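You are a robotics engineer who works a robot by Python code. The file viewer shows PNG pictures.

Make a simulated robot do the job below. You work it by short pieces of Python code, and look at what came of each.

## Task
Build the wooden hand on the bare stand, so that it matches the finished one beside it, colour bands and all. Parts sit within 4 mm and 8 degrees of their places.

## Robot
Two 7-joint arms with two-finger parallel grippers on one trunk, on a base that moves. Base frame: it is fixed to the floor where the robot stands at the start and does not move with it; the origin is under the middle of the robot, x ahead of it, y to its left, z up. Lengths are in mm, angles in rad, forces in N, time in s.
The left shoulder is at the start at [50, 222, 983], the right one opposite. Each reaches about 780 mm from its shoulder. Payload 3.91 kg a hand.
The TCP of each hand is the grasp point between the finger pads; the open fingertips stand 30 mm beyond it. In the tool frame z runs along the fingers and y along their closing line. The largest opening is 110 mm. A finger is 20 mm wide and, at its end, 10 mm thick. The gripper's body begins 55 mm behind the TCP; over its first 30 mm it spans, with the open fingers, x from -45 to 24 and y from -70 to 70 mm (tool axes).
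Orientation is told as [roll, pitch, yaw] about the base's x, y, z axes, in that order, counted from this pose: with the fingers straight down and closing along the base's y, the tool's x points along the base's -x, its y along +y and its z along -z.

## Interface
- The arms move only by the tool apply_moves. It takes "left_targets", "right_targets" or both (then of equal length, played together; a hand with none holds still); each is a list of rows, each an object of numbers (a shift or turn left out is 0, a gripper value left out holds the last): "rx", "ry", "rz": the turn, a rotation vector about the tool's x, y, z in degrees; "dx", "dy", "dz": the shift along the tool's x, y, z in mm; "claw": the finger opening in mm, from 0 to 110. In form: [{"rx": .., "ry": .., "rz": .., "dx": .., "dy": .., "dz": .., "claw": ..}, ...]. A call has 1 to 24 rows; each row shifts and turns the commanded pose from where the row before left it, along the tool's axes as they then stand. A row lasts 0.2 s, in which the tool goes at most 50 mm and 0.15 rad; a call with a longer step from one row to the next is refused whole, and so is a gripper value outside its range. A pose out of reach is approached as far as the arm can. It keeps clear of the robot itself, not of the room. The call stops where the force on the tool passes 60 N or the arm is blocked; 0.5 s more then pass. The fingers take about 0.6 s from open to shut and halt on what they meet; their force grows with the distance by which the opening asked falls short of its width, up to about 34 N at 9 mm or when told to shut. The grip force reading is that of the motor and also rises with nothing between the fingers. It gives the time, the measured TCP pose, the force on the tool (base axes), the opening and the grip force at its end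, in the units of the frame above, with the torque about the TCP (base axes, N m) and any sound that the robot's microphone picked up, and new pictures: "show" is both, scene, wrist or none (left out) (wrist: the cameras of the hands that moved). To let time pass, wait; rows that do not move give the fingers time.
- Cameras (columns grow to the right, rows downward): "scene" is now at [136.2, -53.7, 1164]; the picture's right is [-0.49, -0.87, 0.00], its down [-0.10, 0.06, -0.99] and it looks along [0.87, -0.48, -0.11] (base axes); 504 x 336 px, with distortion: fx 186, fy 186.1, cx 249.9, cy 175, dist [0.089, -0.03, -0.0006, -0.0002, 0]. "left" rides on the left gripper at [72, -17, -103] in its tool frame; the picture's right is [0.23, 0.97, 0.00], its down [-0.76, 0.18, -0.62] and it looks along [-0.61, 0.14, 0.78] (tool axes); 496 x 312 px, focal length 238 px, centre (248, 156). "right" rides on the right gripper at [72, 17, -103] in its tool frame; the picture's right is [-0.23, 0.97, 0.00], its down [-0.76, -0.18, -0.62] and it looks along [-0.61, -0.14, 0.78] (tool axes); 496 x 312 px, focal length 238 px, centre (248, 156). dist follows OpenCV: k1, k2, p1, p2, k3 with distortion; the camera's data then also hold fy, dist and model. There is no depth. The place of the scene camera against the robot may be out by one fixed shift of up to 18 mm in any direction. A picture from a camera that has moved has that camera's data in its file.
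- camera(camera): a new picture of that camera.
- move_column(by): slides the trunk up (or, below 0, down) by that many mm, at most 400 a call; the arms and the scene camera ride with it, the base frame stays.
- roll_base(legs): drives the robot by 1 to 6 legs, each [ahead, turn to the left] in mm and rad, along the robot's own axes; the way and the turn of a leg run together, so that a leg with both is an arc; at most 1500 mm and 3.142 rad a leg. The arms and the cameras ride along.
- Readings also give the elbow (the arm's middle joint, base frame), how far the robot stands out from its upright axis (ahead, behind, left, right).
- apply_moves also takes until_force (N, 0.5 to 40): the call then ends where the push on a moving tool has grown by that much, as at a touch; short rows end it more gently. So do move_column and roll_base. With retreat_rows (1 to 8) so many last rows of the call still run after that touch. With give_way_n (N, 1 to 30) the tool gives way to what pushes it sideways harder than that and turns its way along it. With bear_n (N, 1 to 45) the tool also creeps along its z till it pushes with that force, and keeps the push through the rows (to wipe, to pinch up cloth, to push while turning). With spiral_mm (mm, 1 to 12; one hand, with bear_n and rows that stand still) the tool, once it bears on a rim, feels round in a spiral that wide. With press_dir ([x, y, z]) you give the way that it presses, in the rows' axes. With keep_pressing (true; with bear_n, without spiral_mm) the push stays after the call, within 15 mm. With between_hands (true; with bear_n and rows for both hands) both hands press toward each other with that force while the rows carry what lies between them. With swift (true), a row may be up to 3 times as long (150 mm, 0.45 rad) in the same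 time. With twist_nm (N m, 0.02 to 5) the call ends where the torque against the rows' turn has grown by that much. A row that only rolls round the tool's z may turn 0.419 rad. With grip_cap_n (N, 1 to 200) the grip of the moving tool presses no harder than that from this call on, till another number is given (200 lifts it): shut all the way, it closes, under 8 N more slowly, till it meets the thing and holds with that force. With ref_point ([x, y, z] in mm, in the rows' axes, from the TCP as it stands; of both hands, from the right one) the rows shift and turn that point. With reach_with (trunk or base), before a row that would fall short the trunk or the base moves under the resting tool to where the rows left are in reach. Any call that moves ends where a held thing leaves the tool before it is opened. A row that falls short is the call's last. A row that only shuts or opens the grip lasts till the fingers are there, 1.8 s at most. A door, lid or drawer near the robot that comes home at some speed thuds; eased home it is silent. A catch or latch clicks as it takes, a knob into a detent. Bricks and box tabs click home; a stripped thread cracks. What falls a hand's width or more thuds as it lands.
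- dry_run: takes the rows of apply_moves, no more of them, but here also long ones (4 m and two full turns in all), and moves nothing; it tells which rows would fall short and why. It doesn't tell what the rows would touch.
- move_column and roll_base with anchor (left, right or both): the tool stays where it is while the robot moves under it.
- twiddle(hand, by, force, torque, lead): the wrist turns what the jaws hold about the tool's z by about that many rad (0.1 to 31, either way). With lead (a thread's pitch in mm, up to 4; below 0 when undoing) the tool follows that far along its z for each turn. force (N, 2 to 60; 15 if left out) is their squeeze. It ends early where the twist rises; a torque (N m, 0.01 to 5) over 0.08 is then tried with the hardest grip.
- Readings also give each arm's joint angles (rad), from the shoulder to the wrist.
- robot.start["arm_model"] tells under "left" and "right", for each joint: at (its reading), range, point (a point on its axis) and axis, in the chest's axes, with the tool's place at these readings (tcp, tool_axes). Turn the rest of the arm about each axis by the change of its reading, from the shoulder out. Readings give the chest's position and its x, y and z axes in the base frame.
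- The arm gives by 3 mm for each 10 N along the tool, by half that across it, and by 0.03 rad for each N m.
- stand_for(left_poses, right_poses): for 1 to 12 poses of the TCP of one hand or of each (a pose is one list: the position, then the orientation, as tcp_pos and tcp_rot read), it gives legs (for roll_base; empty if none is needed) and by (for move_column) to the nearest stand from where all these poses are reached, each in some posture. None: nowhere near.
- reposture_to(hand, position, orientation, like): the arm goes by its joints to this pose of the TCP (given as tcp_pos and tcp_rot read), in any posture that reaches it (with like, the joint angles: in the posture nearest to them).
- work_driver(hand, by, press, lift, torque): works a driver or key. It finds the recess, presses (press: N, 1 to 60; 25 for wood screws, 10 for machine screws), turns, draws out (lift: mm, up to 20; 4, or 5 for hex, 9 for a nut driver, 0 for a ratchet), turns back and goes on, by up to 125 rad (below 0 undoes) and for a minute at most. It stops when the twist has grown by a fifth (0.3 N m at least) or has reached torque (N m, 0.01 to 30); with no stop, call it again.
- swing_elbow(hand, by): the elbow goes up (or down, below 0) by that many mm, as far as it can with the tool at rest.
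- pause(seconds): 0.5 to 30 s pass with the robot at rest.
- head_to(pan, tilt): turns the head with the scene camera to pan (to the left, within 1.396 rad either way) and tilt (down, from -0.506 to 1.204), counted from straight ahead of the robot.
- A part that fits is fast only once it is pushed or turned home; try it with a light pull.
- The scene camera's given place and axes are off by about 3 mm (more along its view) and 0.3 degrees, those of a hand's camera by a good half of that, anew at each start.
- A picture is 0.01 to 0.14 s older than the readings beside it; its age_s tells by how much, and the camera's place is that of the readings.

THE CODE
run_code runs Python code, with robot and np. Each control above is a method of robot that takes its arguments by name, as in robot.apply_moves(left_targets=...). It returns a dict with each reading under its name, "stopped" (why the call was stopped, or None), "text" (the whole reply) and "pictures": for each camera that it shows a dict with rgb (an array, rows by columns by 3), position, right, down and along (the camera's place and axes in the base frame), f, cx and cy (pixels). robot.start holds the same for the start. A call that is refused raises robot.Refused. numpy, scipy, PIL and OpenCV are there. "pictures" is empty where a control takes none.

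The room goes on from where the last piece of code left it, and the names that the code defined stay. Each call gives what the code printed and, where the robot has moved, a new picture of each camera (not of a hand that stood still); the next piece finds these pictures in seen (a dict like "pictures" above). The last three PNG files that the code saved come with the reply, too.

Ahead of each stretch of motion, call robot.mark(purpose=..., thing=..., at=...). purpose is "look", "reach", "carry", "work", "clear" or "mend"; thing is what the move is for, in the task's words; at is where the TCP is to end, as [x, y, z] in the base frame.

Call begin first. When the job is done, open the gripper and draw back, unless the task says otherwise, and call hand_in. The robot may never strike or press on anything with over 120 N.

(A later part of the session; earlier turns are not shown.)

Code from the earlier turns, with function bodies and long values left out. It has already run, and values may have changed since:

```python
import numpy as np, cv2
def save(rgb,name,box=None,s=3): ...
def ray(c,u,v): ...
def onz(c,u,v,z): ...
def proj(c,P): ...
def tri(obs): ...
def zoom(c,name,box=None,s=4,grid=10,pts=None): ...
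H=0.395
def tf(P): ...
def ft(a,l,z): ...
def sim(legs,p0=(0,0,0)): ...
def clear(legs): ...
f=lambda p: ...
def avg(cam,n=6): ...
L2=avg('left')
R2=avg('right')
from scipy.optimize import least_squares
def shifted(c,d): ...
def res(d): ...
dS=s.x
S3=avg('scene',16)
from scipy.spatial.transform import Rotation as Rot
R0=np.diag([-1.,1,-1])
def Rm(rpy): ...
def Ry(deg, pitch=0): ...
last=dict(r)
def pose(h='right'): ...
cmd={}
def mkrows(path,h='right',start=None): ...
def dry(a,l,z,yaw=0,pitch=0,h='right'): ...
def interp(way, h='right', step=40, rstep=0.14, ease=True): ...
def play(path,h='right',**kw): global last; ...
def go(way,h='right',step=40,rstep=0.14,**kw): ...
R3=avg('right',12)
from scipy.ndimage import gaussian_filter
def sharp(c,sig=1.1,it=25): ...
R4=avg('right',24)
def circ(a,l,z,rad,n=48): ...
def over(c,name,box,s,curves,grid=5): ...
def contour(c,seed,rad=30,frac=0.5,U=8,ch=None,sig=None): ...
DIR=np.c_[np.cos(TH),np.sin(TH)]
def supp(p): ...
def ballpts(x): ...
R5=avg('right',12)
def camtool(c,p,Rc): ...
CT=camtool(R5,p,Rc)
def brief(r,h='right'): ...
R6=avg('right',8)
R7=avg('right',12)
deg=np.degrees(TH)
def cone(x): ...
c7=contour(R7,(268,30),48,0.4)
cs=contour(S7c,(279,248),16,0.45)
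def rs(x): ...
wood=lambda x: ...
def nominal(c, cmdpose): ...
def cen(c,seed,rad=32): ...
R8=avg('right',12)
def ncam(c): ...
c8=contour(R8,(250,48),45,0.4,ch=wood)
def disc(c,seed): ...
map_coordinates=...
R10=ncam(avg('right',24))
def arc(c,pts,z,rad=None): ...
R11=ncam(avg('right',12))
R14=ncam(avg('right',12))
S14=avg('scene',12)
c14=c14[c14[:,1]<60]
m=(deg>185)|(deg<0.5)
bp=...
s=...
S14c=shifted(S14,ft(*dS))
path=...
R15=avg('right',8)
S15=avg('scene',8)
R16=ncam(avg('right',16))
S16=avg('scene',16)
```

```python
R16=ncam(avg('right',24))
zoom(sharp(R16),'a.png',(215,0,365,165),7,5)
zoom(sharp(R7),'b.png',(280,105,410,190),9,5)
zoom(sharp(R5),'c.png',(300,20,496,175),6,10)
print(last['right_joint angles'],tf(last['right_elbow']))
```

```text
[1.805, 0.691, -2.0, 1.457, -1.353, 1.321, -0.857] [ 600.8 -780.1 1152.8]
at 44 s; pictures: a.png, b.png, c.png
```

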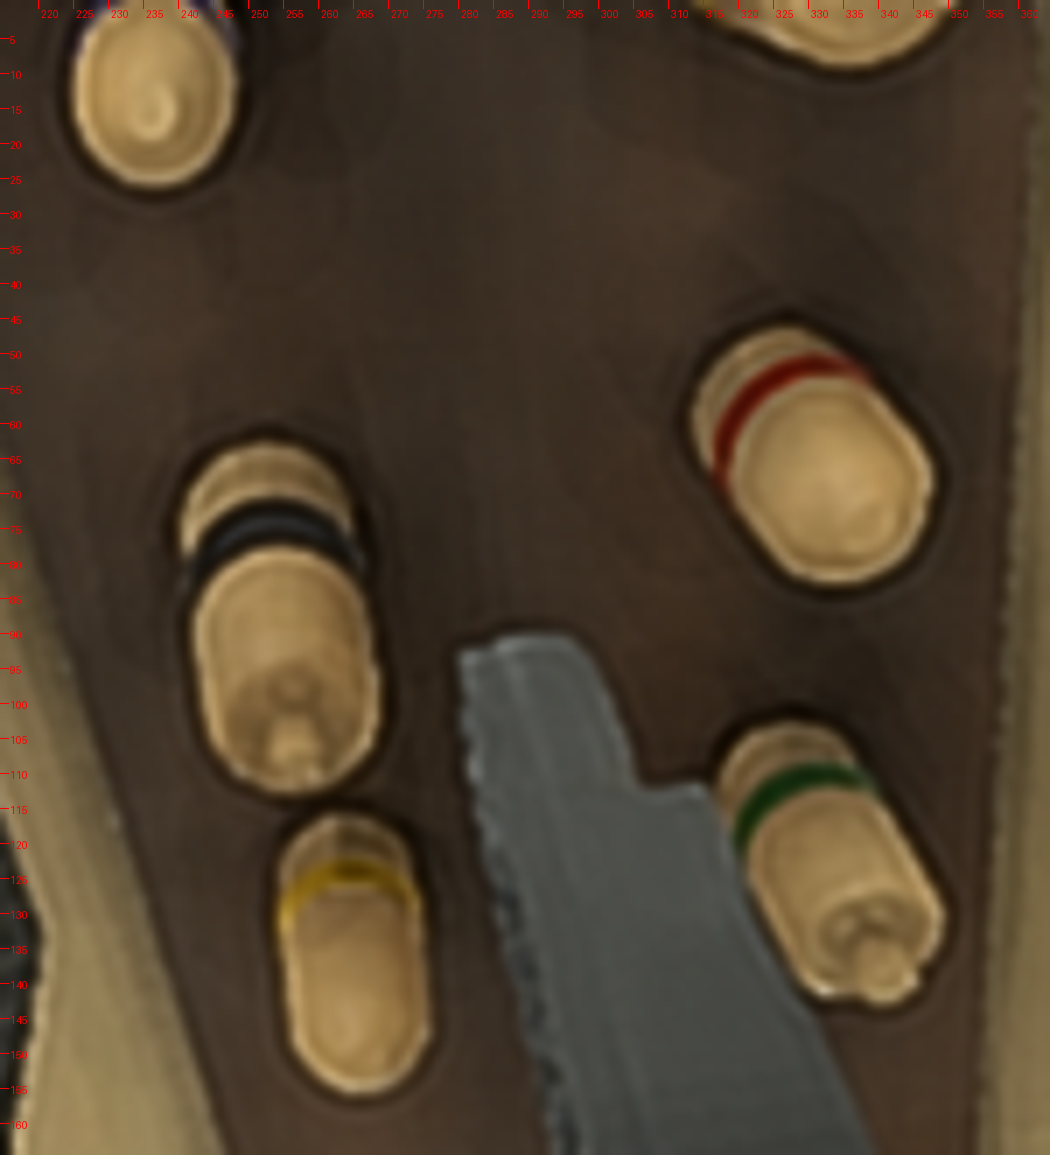

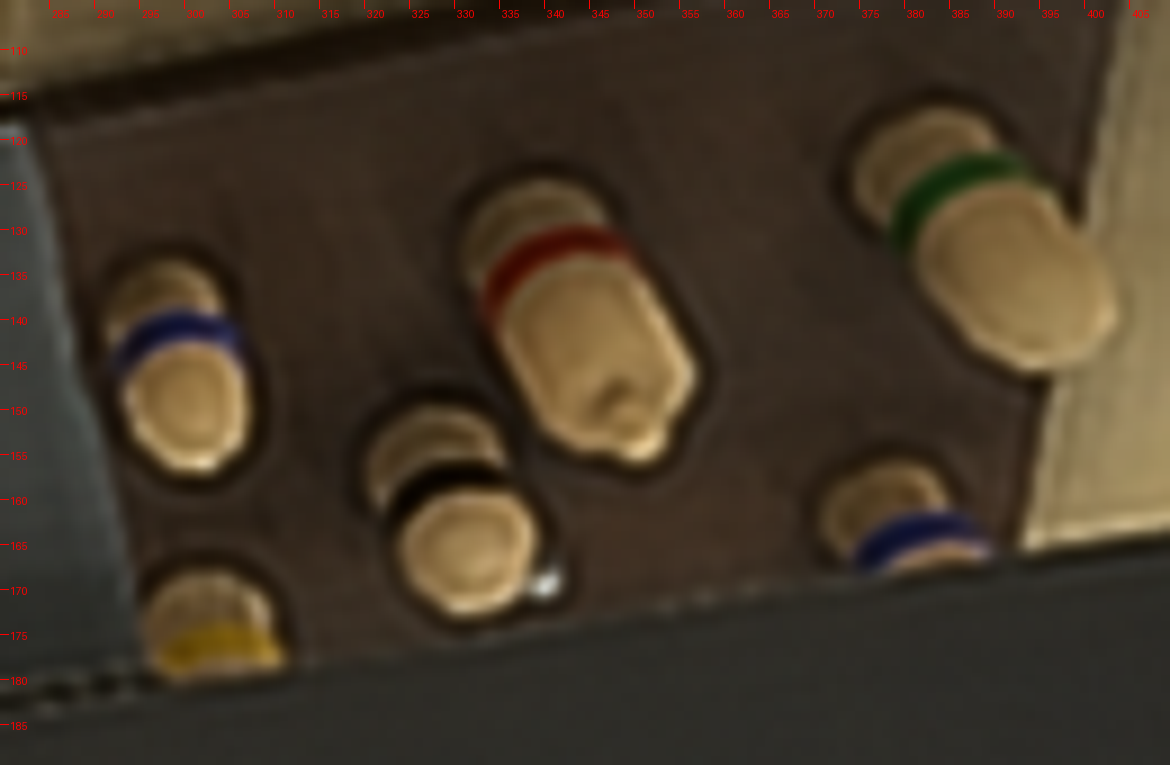

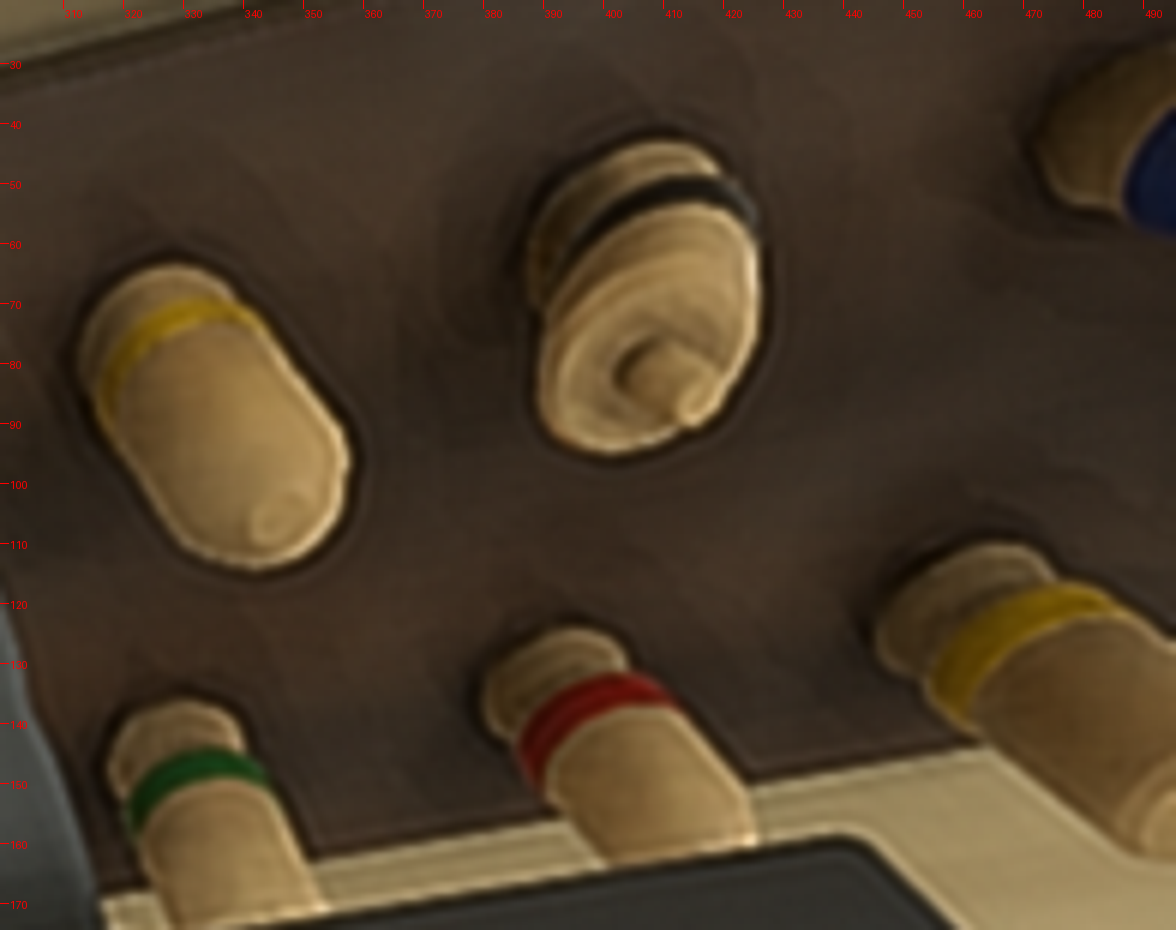

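```python
NOM=np.array([72,17,-103.])
views={}
def addview(name,c,cp,rep=None,w=0.3):
    # cp: commanded (pos,R) or None; rep: reported camera position
    M=np.array([c['right'],c['down'],c['along']]).T@np.linalg.inv(np.array([CT['right'],CT['down'],CT['along']]).T)
    U,_,Vt=np.linalg.svd(M);M=U@Vt
    rep=np.array(c['position']) if rep is None else rep
    pos=rep if cp is None else (1-w)*(cp[0]+M@NOM)+w*rep
    views[name]=dict(c=c,pos=pos,R=M,sig=1.2 if cp is None else 0.7)
addview('R2',R2,None);addview('R3',R3,(ft(735,-625,990),));addview('R4',R4,(ft(822,-719,888),));addview('R5',R5,(ft(828.6,-717,856),));addview('R6',R6,(ft(828.8,-718,855),))
addview('R7',R7,(ft(718,-598,938),));addview('R8',R8,(ft(693,-577,927),))
addview('R10',R10,(ft(889,-718,945),),ft(907.9,-646.4,1049.5));addview('R11',R11,(ft(891.5,-726,862),),ft(908.7,-653.5,965.8))
addview('R14',R14,(ft(702.5,-578,967),),ft(776.4,-591.9,1070.6));addview('R15',R15,(ft(708.3,-578.5,948.7),));addview('R16',R16,(ft(824,-612,895),),ft(842.1,-538.8,997.7))
pobs=dict(
blk=dict(R4=(392,76.5),R3=(266,127),R2=(256.5,47),R5=(413.5,86),R16=(256.3,108.5),L=(86,39.5),S=(274,200.8)),
grn=dict(R16=(341,139.5),R3=(248.3,169),R2=(244.3,81.5),L=(70,66.5),S=(276,185.3)),
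yel=dict(R4=(478,140),R3=(319.5,157.5),R2=(292.5,72.5),L=(119,78)),
red=dict(R7=(350,153.5),R3=(360,110.5),R2=(314.5,33),L=(143.5,54)),
blu=dict(R3=(392.5,137.5),R2=(340.5,58),L=(168.5,85.5),S=(218,202)),
pinb=dict(R4=(225.3,92.5),R5=(213.5,102.3),R6=(214.5,102.5),R10=(197.7,91),R11=(175,128.5),R16=(275,182),R7=(163.5,165.5),R8=(153.5,187.5),S=(305.4,200.8),R2=(199.5,55.3)),
pint=dict(R7=(340,169.3),R2=(312.7,60.5),L=(149.5,76.7),S=(233.7,204.5)),
speg=dict(R7=(272,48.5),R3=(294,3),S=(280.9,231.8)),
bpeg=dict(R4=(253.3,110.5),R5=(245.7,125.5),R2=(209,60),L=(34.5,30),S=(299.7,193.5)),
p1=dict(R10=(248.3,73),R11=(240.7,137),S=(288,169.5),L=(33,72.5),R2=(223.5,99)),
p2=dict(R10=(255.3,103.5),R11=(253.3,176.5),S=(294.3,168),L=(20,69.7),R2=(212.5,101.5)),
p3=dict(R10=(260.5,127.5),S=(300.3,167.3),L=(7,67.3),R2=(202,104)),
p4=dict(R10=(266.7,149.5),S=(305.7,166),R2=(192,105)),
)
c15=contour(R15,(250,47),32,0.4,ch=wood); c15=c15[c15[:,1]<66]
c16=contour(R16,(95,75),50,0.4,ch=wood); c16=c16[c16[:,0]>62]
cobs=dict(R7=(c7,(deg>172)&(deg<215)|(deg>335)&(deg<350)),R8=(c8,(deg>175)|(deg<5)),R14=(c14,(deg>185)|(deg<.5)),R15=(c15,(deg>185)|(deg<.5)),R16=(c16,(deg>265)|(deg<45)),S=(cs[cs[:,1]>240],(deg>5)&(deg<185)))
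CTM=np.array([CT['right'],CT['down'],CT['along']]).T
def mk(c,pos,M): return dict(c,position=pos,right=M[:,0],down=M[:,1],along=M[:,2])
def rv(w): return Rot.from_rotvec(np.radians(w)).as_matrix()
def bundle():
    vn=list(views);pn=list(pobs)
    def cams(x):
        C={}
        for i,n in enumerate(vn):
            v=views[n]; C[n]=mk(v['c'],v['pos']+v['R']@x[0:3]+x[22+3*i:25+3*i],v['R']@rv(x[3:6])@CTM)
        for n,c,o in (('L',L2,6),('S',S3,12)):
            C[n]=mk(c,np.array(c['position'])+x[o:o+3],rv(x[o+3:o+6])@np.array([c['right'],c['down'],c['along']]).T)
        return C
    o=22+3*len(vn)
    x0=np.zeros(o+3*len(pn)); x0[12:15]=ft(*dS); x0[18:22]=[696,-578,802,27.5]
    C=cams(x0)
    for j,n in enumerate(pn): x0[o+3*j:o+3*j+3]=tf(tri([(C[k],*uv) for k,uv in pobs[n].items()])[0])
    def f(x):
        C=cams(x); out=[x[0:3]/1.6,x[3:6]/.16,x[6:9]/2,x[9:12]/.2,x[12:15]/15,x[15:18]/.3]
        for i,n in enumerate(vn): out.append(x[22+3*i:25+3*i]/views[n]['sig'])
        for j,n in enumerate(pn):
            P=ft(*x[o+3*j:o+3*j+3])
            for k,uv in pobs[n].items(): out.append((proj(C[k],P)-uv)/.5)
        cc=circ(*x[18:22])
        for k,(p,m) in cobs.items(): out.append((supp(proj(C[k],cc))-supp(p))[m]/1.2)
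        j=pn.index('speg'); out.append((x[o+3*j:o+3*j+2]-x[18:20])/.2)
        return np.concatenate(out)
    s=least_squares(f,x0,loss='soft_l1',f_scale=1.5); x=s.x
    np.set_printoptions(precision=2)
    print('rms',np.std(s.fun).round(2),'mount',x[:3],x[3:6],'L',x[6:12],'S',tf(x[12:15]),x[15:18],'cone',x[18:22])
    np.set_printoptions(precision=1)
    for i,n in enumerate(vn): print(n,tf(x[22+3*i:25+3*i]),end=' ')
    print()
    PT={n:x[o+3*j:o+3*j+3] for j,n in enumerate(pn)}
    for n in pn: print(n,PT[n])
    return x,cams(x),PT
XB,CB,PT=bundle()
```

```text
rms 0.67 mount [-0.61 -1.31  0.12] [ 0.08 -0.34 -0.2 ] L [ 1.93  0.02  0.3   0.05 -0.12  0.02] S [ 2.77  5.98 -9.66] [ 0.06 -0.01 -0.04] cone [ 697.41 -577.74  805.56   27.76]
R2 [-1.8  1.1 -0.3] R3 [ 0.4 -0.2  0.9] R4 [-0.9 -0.8 -0.5] R5 [-0.5  0.4  0. ] R6 [-0.1  0.7 -0.2] R7 [ 0.4 -0.7  0.5] R8 [ 0.3  0.2 -0. ] R10 [ 0.8 -0.8  0.2] R11 [ 0.1  0.2 -0. ] R14 [ 0.2  0.3 -0.1] R15 [-0.3  0.4 -0. ] R16 [-0.1 -0.2 -0.6] 
blk [ 827.  -624.5  835.2]
grn [ 886.9 -661.2  843.2]
yel [ 885.7 -561.8  846.5]
red [ 824.6 -513.1  842.6]
blu [ 884.2 -462.6  830.7]
pinb [ 826.7 -742.1  800.9]
pint [ 886.9 -511.9  801.8]
speg [ 697.4 -577.8  860.7]
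bpeg [ 831.8 -719.2  833.5]
p1 [ 893.4 -702.8  891.3]
p2 [ 893.4 -725.7  889.7]
p3 [ 893.1 -746.2  891.7]
p4 [ 893.8 -768.7  890.7]
at 44 s; pictures: none, as the robot has not moved
```

```python
def edgepts(c,center,angs,r0,r1):
    rgb=np.asarray(c['rgb'],float); g=rgb[...,0]+rgb[...,1]*0.7-rgb[...,2]*0.7; out=[]
    for t in angs:
        rr=np.arange(r0,r1,0.1); q=center+np.outer(rr,[np.cos(t),np.sin(t)])
        if q.min()<0 or q[:,0].max()>rgb.shape[1]-1: continue
        v=map_coordinates(g,[q[:,1],q[:,0]],order=3,mode='nearest'); d=np.gradient(gaussian_filter(v,3)); i=d.argmin(); out.append(q[i])
    return np.array(out)
def sph(a,l,z,rad):
    return np.vstack([circ(a,l,z+rad*s,rad*np.sqrt(1-s*s),24) for s in np.linspace(-.6,.6,5)])
def fitbase(a,l,cams,z=801,rad=8.5,span=65,fixz=False):
    x=np.array([a,l,z,rad],float)
    for it in range(2):
        E=[]
        for c in cams:
            p0=proj(c,ft(*x[:3]));p1=proj(c,ft(x[0],x[1],x[2]+10)); d=p0-p1; t0=np.arctan2(d[1],d[0])
            rp=c['f']*x[3]/((ft(*x[:3])-c['position'])@c['along'])
            E.append(edgepts(c,p0,t0+np.radians(np.linspace(-span,span,15)),rp*0.75,rp*1.15+3.5))
        def f(y):
            o=[]
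            for c,e in zip(cams,E):
                h=supp(proj(c,sph(*y))); o.append(((e@DIR.T)-h).max(1))
            return np.concatenate(o+[[(y[2]-z)/(0.05 if fixz else 3),(y[3]-rad)/1.0]])
        s=least_squares(f,x,loss='soft_l1',f_scale=.4); x=s.x
    return x,np.std(s.fun).round(2)
for n,(a,l,vs) in dict(blk=(826,-613,'R16 R4 R5 R3'),yel_tip=(826,-662,'R16 R4 R5 R3'),red_tip=(886,-611,'R16 R4 R5 R3'),grn=(886.5,-661,'R16 R5 R3'),yel=(885.7,-562,'R4 R5 R7 R3'),blu_tip=(825,-562,'R4 R7 R2 L'),red=(824.6,-513,'R3 R7 L'),grn_tip=(824,-463,'R3 R7 L'),blu=(884,-462.6,'R3 R7 L'),blk_tip=(860,-527,'R7 R2 L')).items():
    print(n,*fitbase(a,l,[CB[k] for k in vs.split()]))
print(fitbase(826,-613,[CB['R16']],fixz=True),fitbase(826,-662,[CB['R16']],fixz=True))
```

```text
blk [ 827.1 -612.1  800.6   10.2] 0.89
yel_tip [ 827.7 -661.8  801.1    9.6] 0.2
red_tip [ 886.6 -611.6  802.2    9.4] 0.3
grn [ 887.3 -661.3  801.1    9.5] 0.28
yel [ 885.9 -561.7  803.7   10.7] 0.57
blu_tip [ 826.6 -562.4  800.5    7.9] 0.41
red [ 825.  -513.3  801.2    8.8] 0.38
grn_tip [ 825.2 -463.5  801.3    8.4] 0.34
blu [ 885.1 -462.9  801.9    8.4] 0.3
blk_tip [ 861.3 -526.9  800.2    8.8] 0.42
(array([ 827.4, -612.2,  801. ,   10.3]), np.float64(0.44)) (array([ 827.9, -661.2,  801. ,    9. ]), np.float64(0.18))
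at 44 s; pictures: none, as the robot has not moved
```

```python
def cal(c,w=0.3):
    # calibrated right camera from a fresh (reported) picture and the commanded pose
    M=np.array([c['right'],c['down'],c['along']]).T@np.linalg.inv(CTM); U,_,Vt=np.linalg.svd(M);M=U@Vt
    pos=np.array(c['position'])
    if cmd.get('right') is not None: pos=(1-w)*(cmd['right'][0]+M@NOM)+w*pos
    d=mk(c,pos+M@XB[:3],M@rv(XB[3:6])@CTM); d['tcp']=pos-M@NOM; d['dev']=tf(np.array(c['position'])-pos)/(1-w); return d
def shot(n=12): return cal(avg('right',n))
robot.mark(purpose="reach",thing="thumb's lower part (black band)",at=ft(827,-619,834).tolist())
r=go([(ft(827,-619,862),Ry(-90),34),(ft(827,-619,834),Ry(-90),34)],step=18)
Ra=shot()
print(fitbase(827,-612,[Ra],fixz=True,rad=10,span=50),Ra['dev'])
r=play([(ft(827,-619,834),Ry(-90),0)])
Rb=shot()
robot.mark(purpose="carry",thing="thumb's lower part (black band)",at=ft(636,-580,965).tolist())
r=play([(ft(827,-619,z),Ry(-90),0) for z in (837,842,850,862)])
Rc_=shot()
zoom(sharp(Ra),'a.png',(190,60,310,180),6,5);zoom(sharp(Rb),'b.png',(190,60,310,180),6,5);zoom(sharp(Rc_),'c.png',(190,60,310,180),6,5)
```

```text
t 44.9 stop None tcp [ 828.2 -618.5  831.8] rpy [ -0.1   0.1 -89.8] F [ 0.4 -0.3  0.3] T [0.01, -0.0, -0.01] w 33.2 gf 0.1
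(array([ 827.5, -612.1,  801. ,   10.5]), np.float64(0.17)) [ 0.6  0.6 -2.2]
t 45.4 stop None tcp [ 828.2 -618.5  831.7] rpy [ -0.1   0.1 -89.8] F [ 0.8 -1.   0.4] T [-0.02, -0.01, 0.0] w 18.5 gf 34.4
t 46.7 stop None tcp [ 827.9 -619.3  862.9] rpy [  0.    0.1 -89.8] F [0.9 0.2 0.6] T [0.01, 0.01, -0.05] w 18.5 gf 34.3
at 47 s; pictures: scene, right, a.png, b.png, c.png
```

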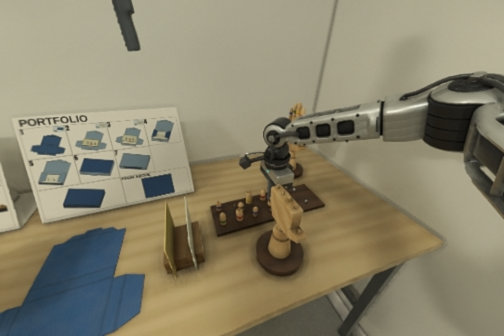

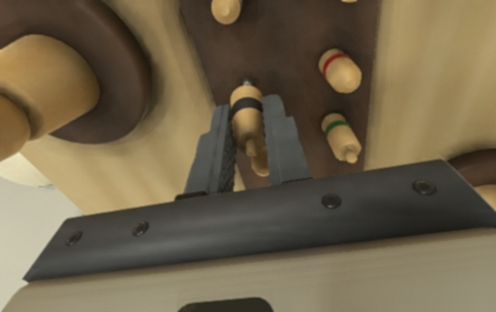

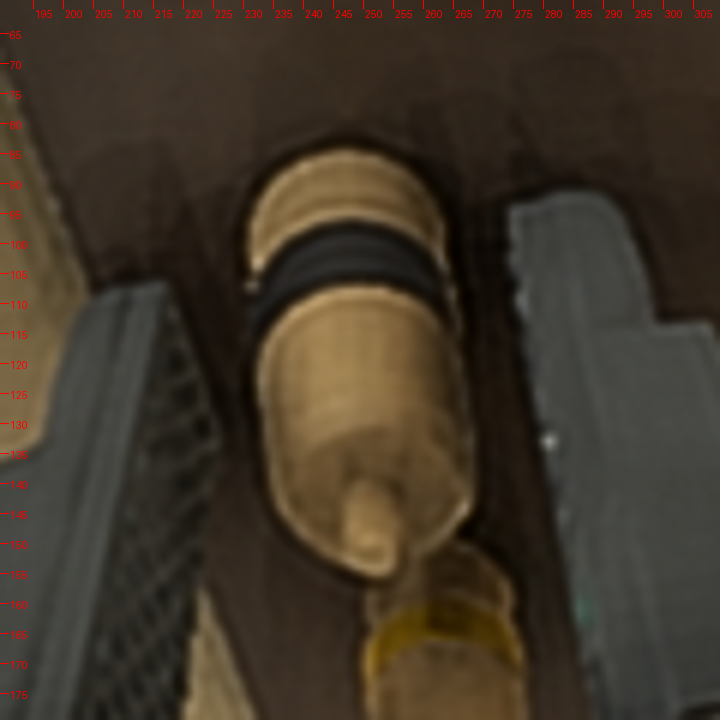

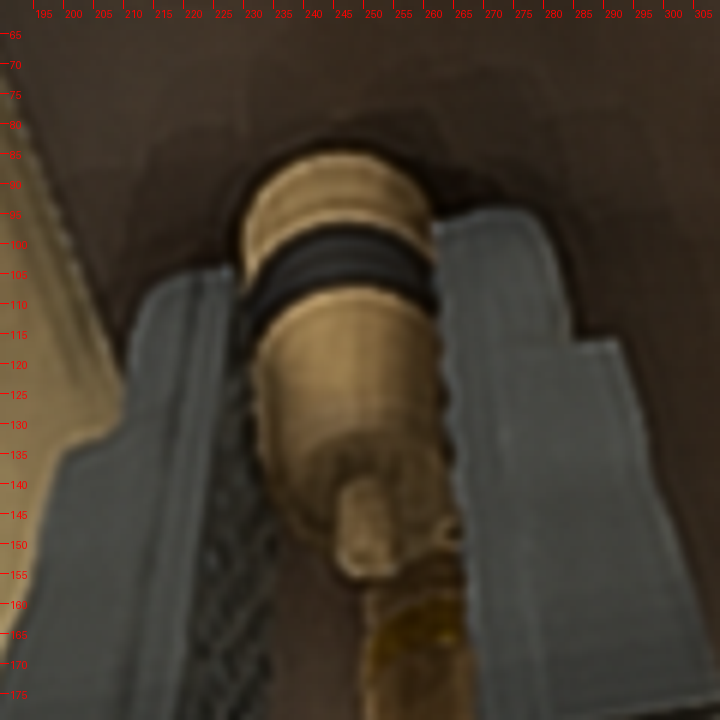

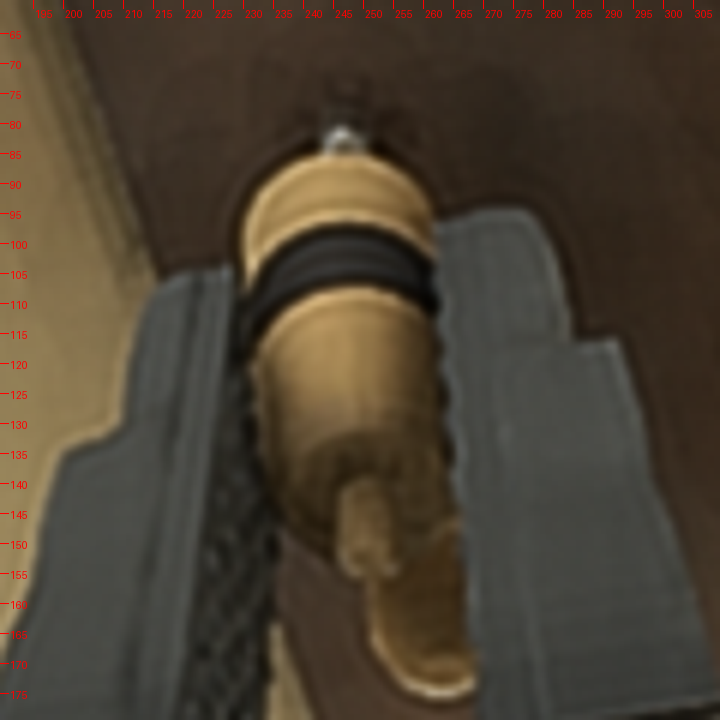

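```python
print('pin',tf(onz(Rc_,246.3,83,801.5)),tf(Rc_['tcp']))
S16c=dict(CB['S'],rgb=S16['rgb'])
for z in (930,935,940): print(tf(onz(S16c,298.3,231,z)))
robot.mark(purpose="carry",thing="thumb's lower part (black band)",at=ft(638,-580,965).tolist())
r=go([(ft(812,-638,925),Ry(-100),0),(ft(725,-655,995),Ry(-138),0),(ft(622,-612,1002),Ry(-178),0)],step=35,rstep=0.13)
R17=shot(20)
print(R17['dev'],last['right_joint angles'],tf(last['right_elbow']))
pp=proj(R17,ft(644.7,-580,935))
zoom(sharp(R17),'a.png',(pp[0]-70,0,pp[0]+90,140),7,5,pts=pp)
```

```text
pin [ 826.9 -611.1  801.5] [ 827.1 -618.6  862.4]
[ 641.7 -580.   930. ]
[ 638.4 -577.2  935. ]
[ 635.1 -574.3  940. ]
t 49.8 stop None tcp [ 621.9 -611.9 1003.8] rpy [   0.2    0.3 -178.2] F [ 0.2 -0.1  0.2] T [0.02, 0.01, 0.01] w 18.7 gf 34.5
[ 0.7 -0.8  0. ] [2.309, 1.105, -2.03, 2.307, -1.203, 1.525, 1.101] [ 481.1 -862.4 1196.2]
at 50 s; pictures: scene, right, a.png
```

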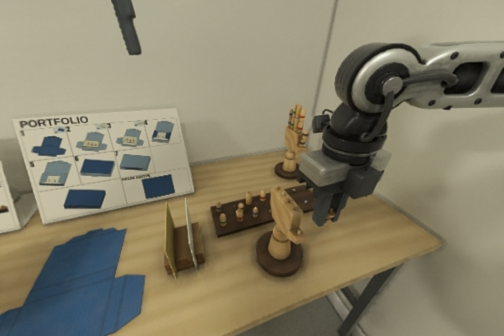

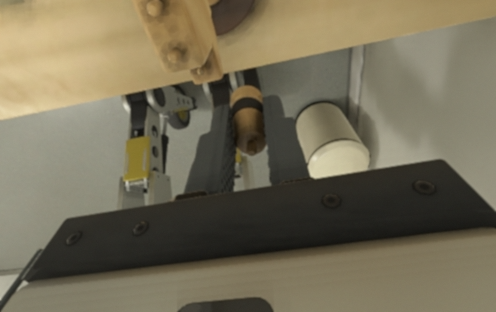

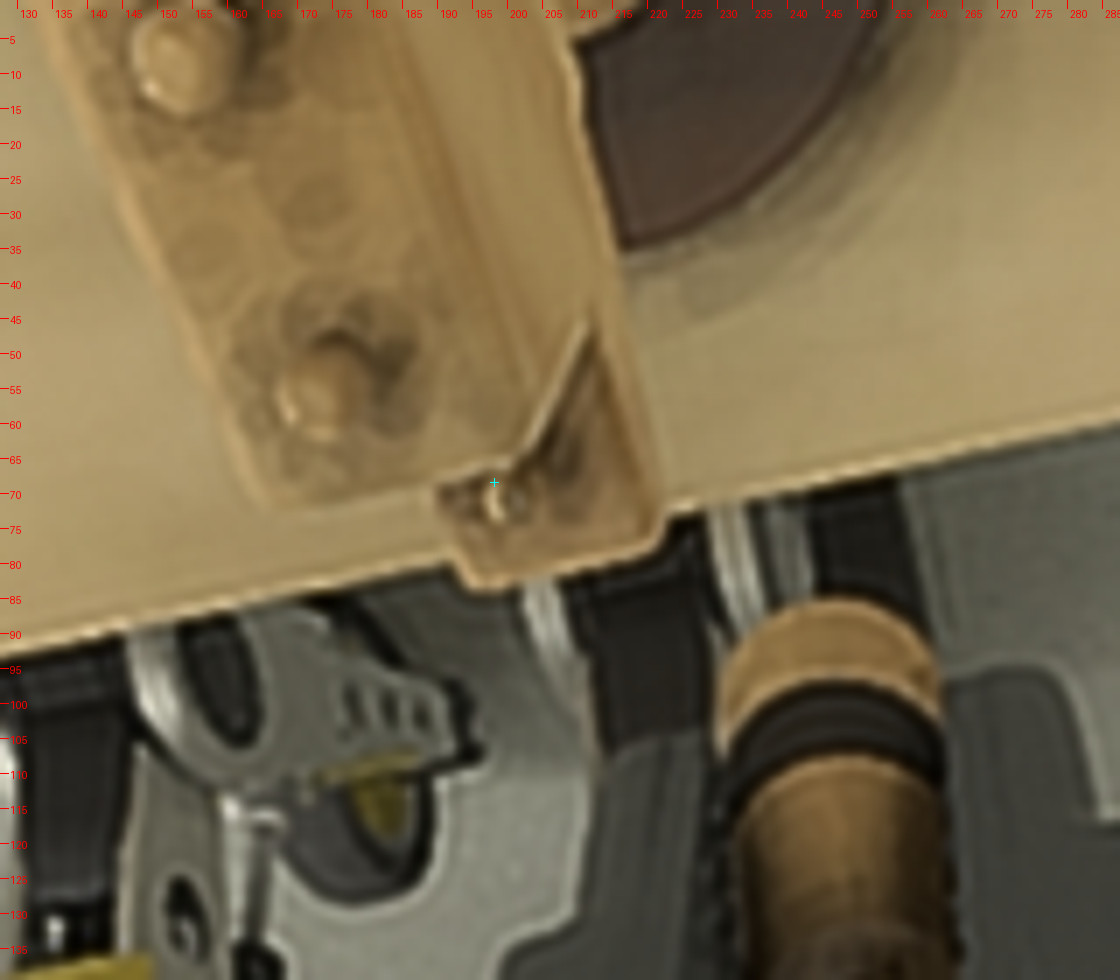

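```python
S17=dict(CB['S'],rgb=avg('scene',24)['rgb']); print(tf(avg('scene',1)['position']),tf(S3['position']))
for k,o in dict(peg=[(R17,200.5,70.5),(S17,298.5,230.5)],c1=[(R17,194,83.5),(S17,297,241.5)],c2=[(R17,222,77),(S17,305.7,237)],p4=[(R17,172.5,56.5),(S17,295,206)],p3=[(R17,152.5,8.5),(S17,289,198.5)]).items():
    P,e=tri(o);print(k,tf(P),e)
for z in (976,978): print(tf(onz(R17,172.5,56.5,z)),tf(onz(R17,152.5,8.5,z)))
for z in (928,931,934): print(tf(onz(R17,200.5,70.5,z)))
zoom(sharp(S17,0.9,25),'a.png',(268,180,312,248),15,5,pts=proj(S17,np.array([ft(697.4+x,-577.8+x*0.04,978) for x in (33,11,-11,-33)]+[ft(642.5,-580,931)])))
zoom(sharp(R17,1.1,40),'b.png',(180,40,230,90),16,5)
```

```text
[ 445.5 -420.4 1232.7] [ 445.7 -420.4 1231.4]
peg [ 641.8 -580.3  931.2] [array([0., 0.]), array([-0., -0.])]
c1 [ 629.  -569.7  920. ] [array([1.2, 0.6]), array([-0.6, -0.2])]
c2 [ 631.  -591.8  920.4] [array([-0.9, -0.5]), array([0.4, 0.1])]
p4 [ 664.4 -579.5  974.7] [array([0.5, 0.3]), array([-0.2, -0.1])]
p3 [ 686.5 -579.   975.2] [array([1.1, 0.7]), array([-0.3, -0.1])]
[ 664.8 -579.8  976. ] [ 686.8 -578.9  976. ]
[ 665.3 -580.5  978. ] [ 686.9 -579.6  978. ]
[ 640.9 -579.4  928. ]
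[ 641.8 -580.2  931. ]
[ 642.7 -580.9  934. ]
at 50 s; pictures: a.png, b.png
```

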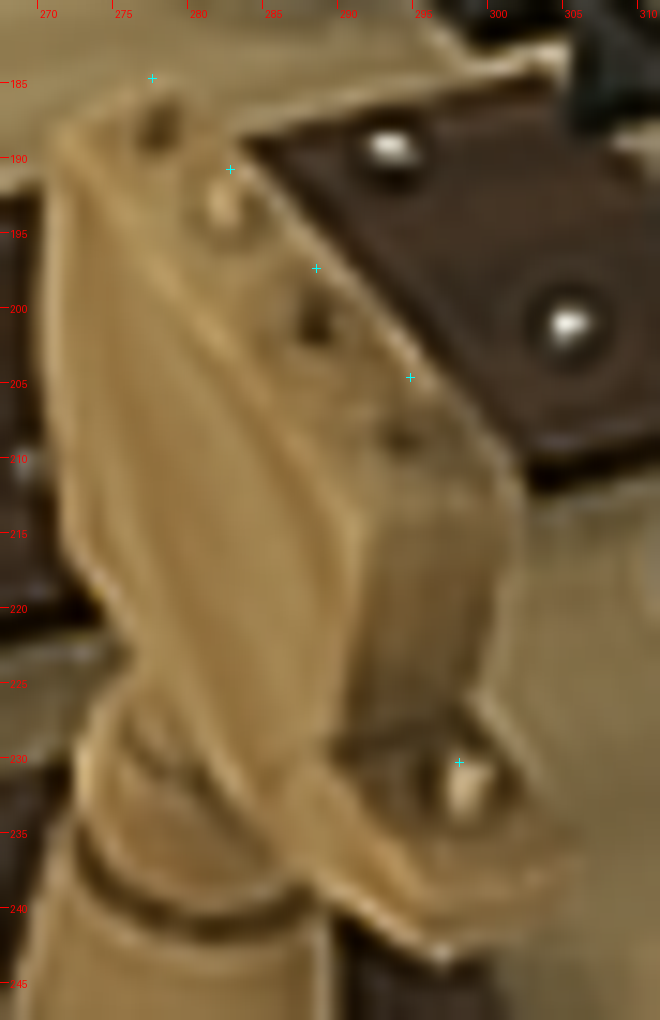

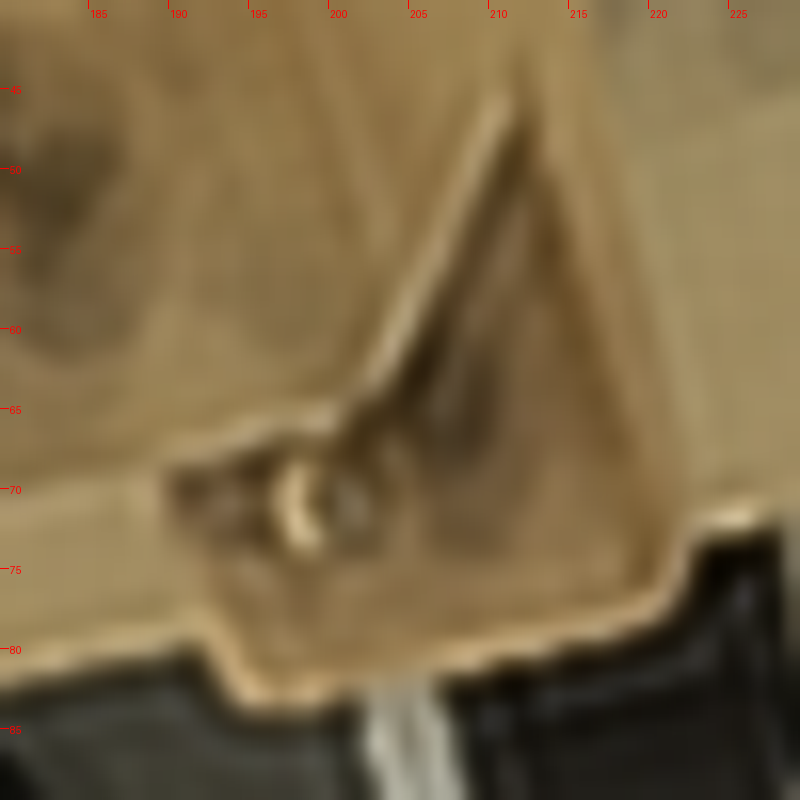

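```python
def insert(a,l,z0,z1,yaw=-178,F=6,dz=1.5):
    path=[(ft(a,l,z),Ry(yaw),0) for z in np.arange(z0,z1,-dz)]
    r=play(path,until_force=F)
    if cmd['right'] is None:
        c=avg('right',1); zc=(tf(pose()[0])[2]+tf(c['position'])[2]-103.3)/2
        cmd['right']=(ft(a,l,zc),Ry(yaw)); print('z',round(zc,1))
    return r
robot.mark(purpose="carry",thing="thumb's lower part (black band)",at=ft(634.6,-580.4,962).tolist())
r=go([(ft(630,-588,995),Ry(-178),0),(ft(634.4,-580.6,983),Ry(-178),0),(ft(634.6,-580.4,975),Ry(-178),0)],step=16)
r=insert(634.6,-580.4,973.5,955)
R18=shot(8);S18=avg('scene',8)
zoom(sharp(R18),'a.png',(170,20,330,180),5,10)
zoom(sharp(S18,0.9,20),'b.png',(260,165,330,280),8,5)
```

```text
t 51.0 stop None tcp [ 637.4 -580.5  975.6] rpy [   0.2    0.2 -178. ] F [-0.1  0.  -0.7] T [-0.0, -0.01, -0.03] w 18.7 gf 34.2
t 53.7 stop stopped in row 11 (right hand): the force on the tool changed by as much as was asked; the commanded pose now lies on the row's line, as far along as the tool got tcp [ 634.7 -580.9  964.3] rpy [   0.1    0.2 -178. ] F [0.  0.3 0.6] T [0.03, 0.02, 0.02] w 18.7 gf 33.5
   ['heard: snap', "stopped in row 11 (right hand): the force on the tool changed by as much as was asked; the commanded pose now lies on the row's line, as far along as the tool got"]
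z 964.6
at 54 s; pictures: scene, right, a.png, b.png
```

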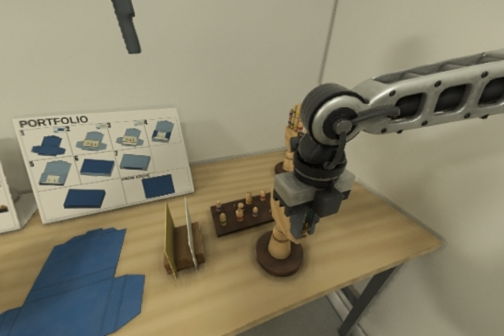

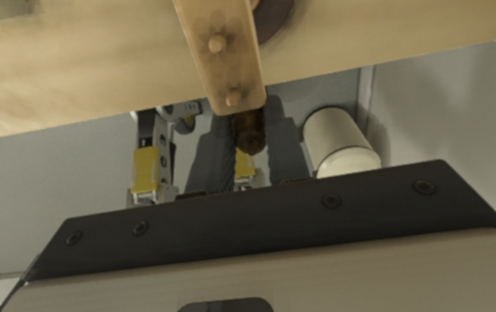

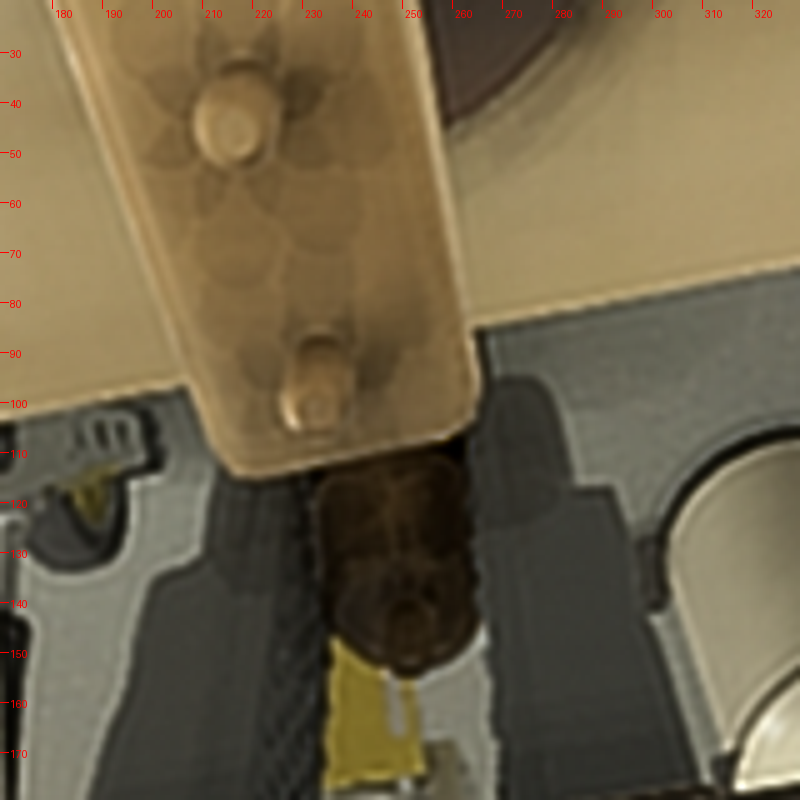

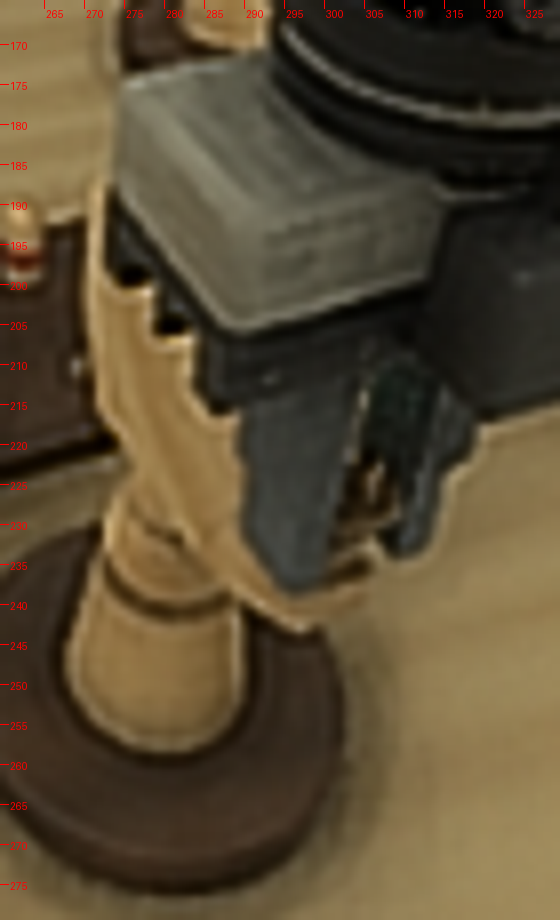

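```python
Y=-178
def curve(way,step=38,h='right',claws=None,end_slow=True):
    # rounded path through waypoints (a,l,z,yaw,claw), even speed, gentle last rows
    p0,Rc=cmd[h]; y0=np.degrees(Rot.from_matrix(Rot.from_euler('z',-H).as_matrix()@Rc@R0).as_euler('xyz')[2])
    y0+=360*round((way[0][3]-y0)/360)
    P=np.array([[*tf(p0),y0,way[0][4]]]+[list(w) for w in way],float)
    pts=[P[0]]
    for i in range(1,len(P)-1):
        d1=np.linalg.norm(P[i,:3]-P[i-1,:3]);d2=np.linalg.norm(P[i+1,:3]-P[i,:3]); rr=min(22,d1/2,d2/2)
        A_=P[i]+(P[i-1]-P[i])*rr/d1;B_=P[i]+(P[i+1]-P[i])*rr/d2
        for t in np.linspace(0,1,9): pts.append((1-t)**2*A_+2*t*(1-t)*P[i]+t*t*B_)
    pts.append(P[-1]); pts=np.array(pts)
    ds=np.maximum(np.linalg.norm(np.diff(pts[:,:3],axis=0),axis=1),np.abs(np.diff(pts[:,3]))*step/8)+1e-6
    s=np.r_[0,np.cumsum(ds)]; Lt=s[-1]
    n=int(np.ceil(Lt/step))+3; v=np.ones(n); v[0]=.3;v[1]=.65;v[-1]=.2;v[-2]=.45;v[-3]=.75
    ss=np.cumsum(v)/v.sum()*Lt
    Q=np.array([np.interp(ss,s,pts[:,k]) for k in range(5)]).T
    return [(ft(*q[:3]),Ry(q[3]),round(q[4],1)) for q in Q]
def release(w=30):
    p,Rc=cmd['right']; return [(p.copy(),Rc.copy(),w)]
robot.mark(purpose="clear",thing="thumb's lower part (black band)",at=ft(634.6,-580.4,1020).tolist())
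r=play(release(30)+[(ft(634.6,-580.4,z),Ry(Y),30) for z in (968,985,1012)])
robot.mark(purpose="reach",thing="thumb tip (black band)",at=ft(861.3,-526.9,830).tolist())
r=play(curve([(650,-570,1025,Y,30),(790,-535,1010,Y,30),(861.3,-526.9,900,Y,29),(861.3,-526.9,831,Y,29)]))
Ra=shot()
print(fitbase(861.3,-526.9,[Ra],fixz=True,rad=8.8,span=50),Ra['dev'],tf(last['right_elbow']))
zoom(sharp(Ra),'a.png',(170,40,330,190),6,10)
S19=avg('scene',12);zoom(sharp(S19,0.9,20),'b.png',(210,150,330,280),8,10)
```

```text
t 55.2 stop None tcp [ 635.8 -580.5 1011.7] rpy [   0.1    0.2 -178. ] F [0.6 1.  0.4] T [0.02, 0.01, -0.03] w 30.5 gf 0.0
t 58.2 stop None tcp [ 860.9 -528.4  828.9] rpy [   0.    -0.1 -177.9] F [0.3 0.1 0.5] T [-0.01, -0.03, -0.01] w 29.8 gf 0.1
(array([ 863.3, -526.1,  801. ,    9.6]), np.float64(0.24)) [ 0.7  0.8 -1.2] [ 646.1 -694.2 1116.5]
at 58 s; pictures: scene, right, a.png, b.png
```

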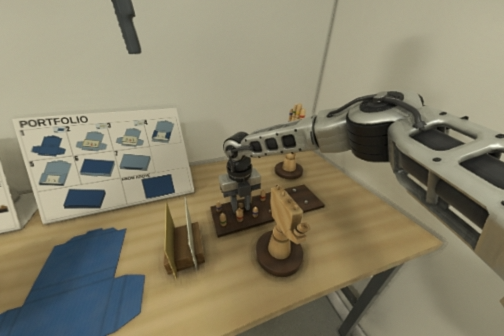

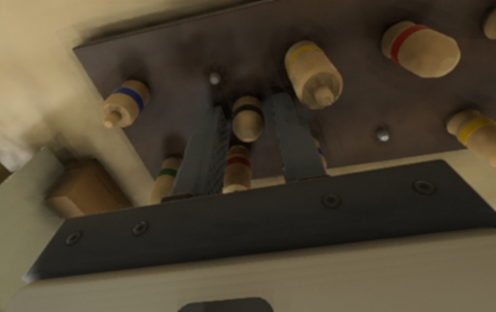

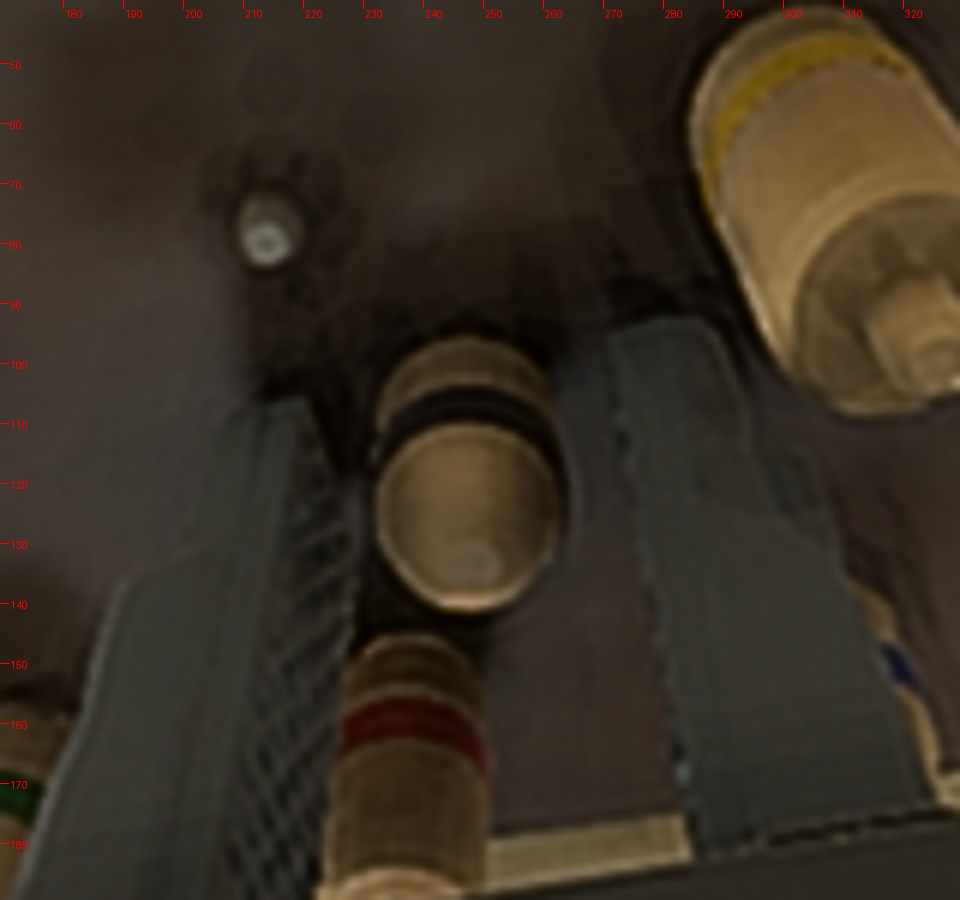

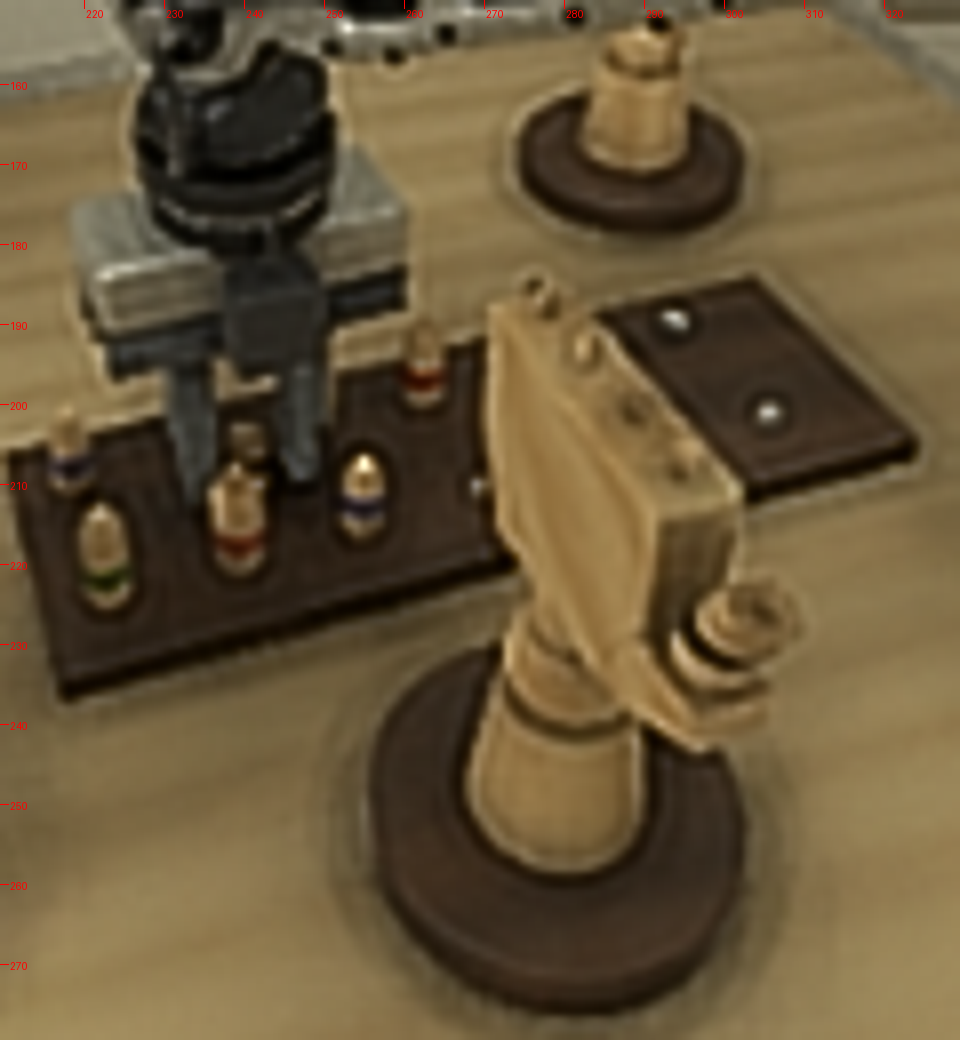

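```python
print('pin',tf(onz(Ra,213.7,79.5,801.8)),'yel',tf(onz(Ra,325,98.5,846.5)),'blu',tf(onz(Ra,108,124,830.7)),'pin2',tf(onz(Ra,383,136.5,801.8)),'tcp',tf(Ra['tcp']))
r=play([(cmd['right'][0],Ry(Y),0)])
Rb=shot()
xb,e=fitbase(862,-526.9,[Rb],fixz=True,rad=9.2,span=50); print(xb,e,xb[:2]-tf(Rb['tcp'])[:2])
zoom(sharp(Rb),'a.png',(200,70,300,170),8,5)
```

```text
pin [ 887.  -511.1  801.8] yel [ 887.2 -561.7  846.5] blu [ 885.1 -458.9  830.7] pin2 [ 828.4 -611.5  801.8] tcp [ 861.5 -526.6  830.6]
t 58.7 stop None tcp [ 860.9 -528.7  828.8] rpy [   0.     0.  -177.9] F [ 0.5 -0.3 -0.9] T [0.04, 0.02, 0.03] w 17.7 gf 33.3
[ 863.2 -526.3  801.     9.4] 0.17 [1.6 0.4]
at 59 s; pictures: scene, right, a.png
```

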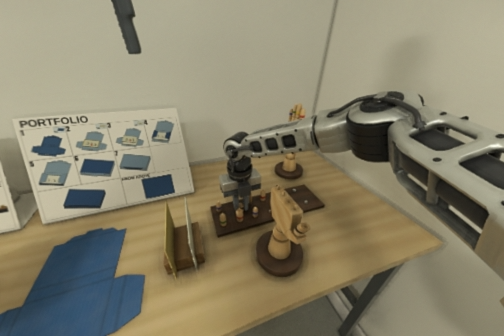

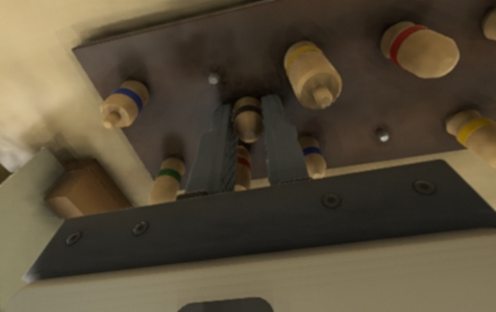

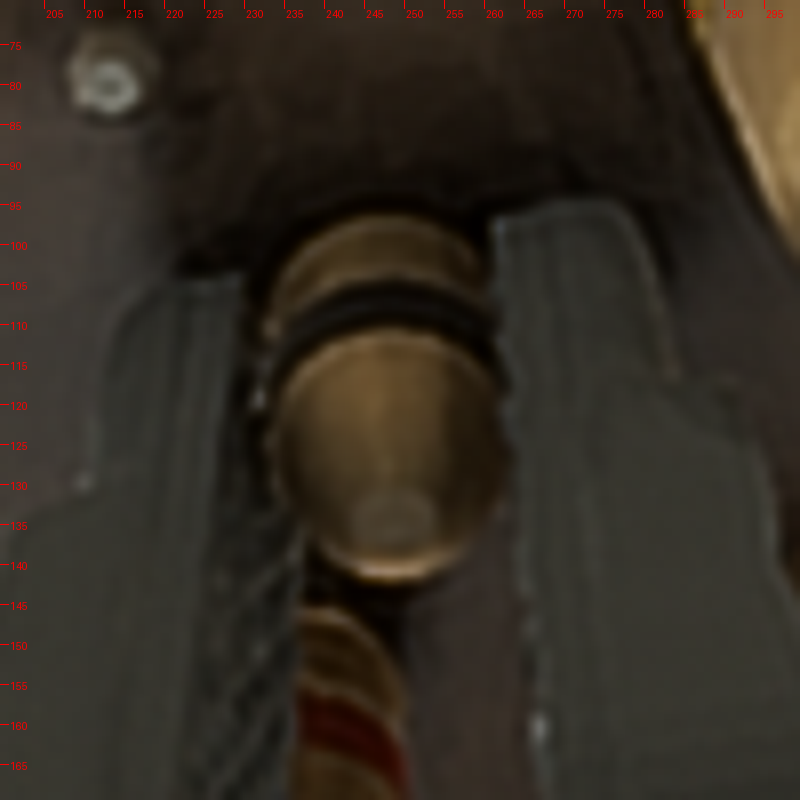

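```python
robot.mark(purpose="carry",thing="thumb tip (black band)",at=ft(627.7,-580.8,995).tolist())
r=play(curve([(861.3,-526.9,900,Y,0),(790,-535,1030,Y,0),(650,-575,1035,Y,0),(627.7,-580.8,1026,Y,0)]))
Rh=shot(16)
pp=proj(Rh,ft(629.2,-580.8,965.7));print(pp,Rh['dev'],tf(Rh['tcp']))
zoom(sharp(Rh),'a.png',(205,45,290,150),10,5,pts=pp)
```

```text
t 61.9 stop None tcp [ 628.2 -579.7 1026.3] rpy [   0.     0.  -177.9] F [ 0.5  0.1 -0.3] T [-0.02, -0.02, 0.05] w 17.7 gf 34.2
[249.4  91.7] [ 1.9  1.6 -0.2] [ 628.3 -580.3 1025.9]
at 62 s; pictures: scene, right, a.png
```

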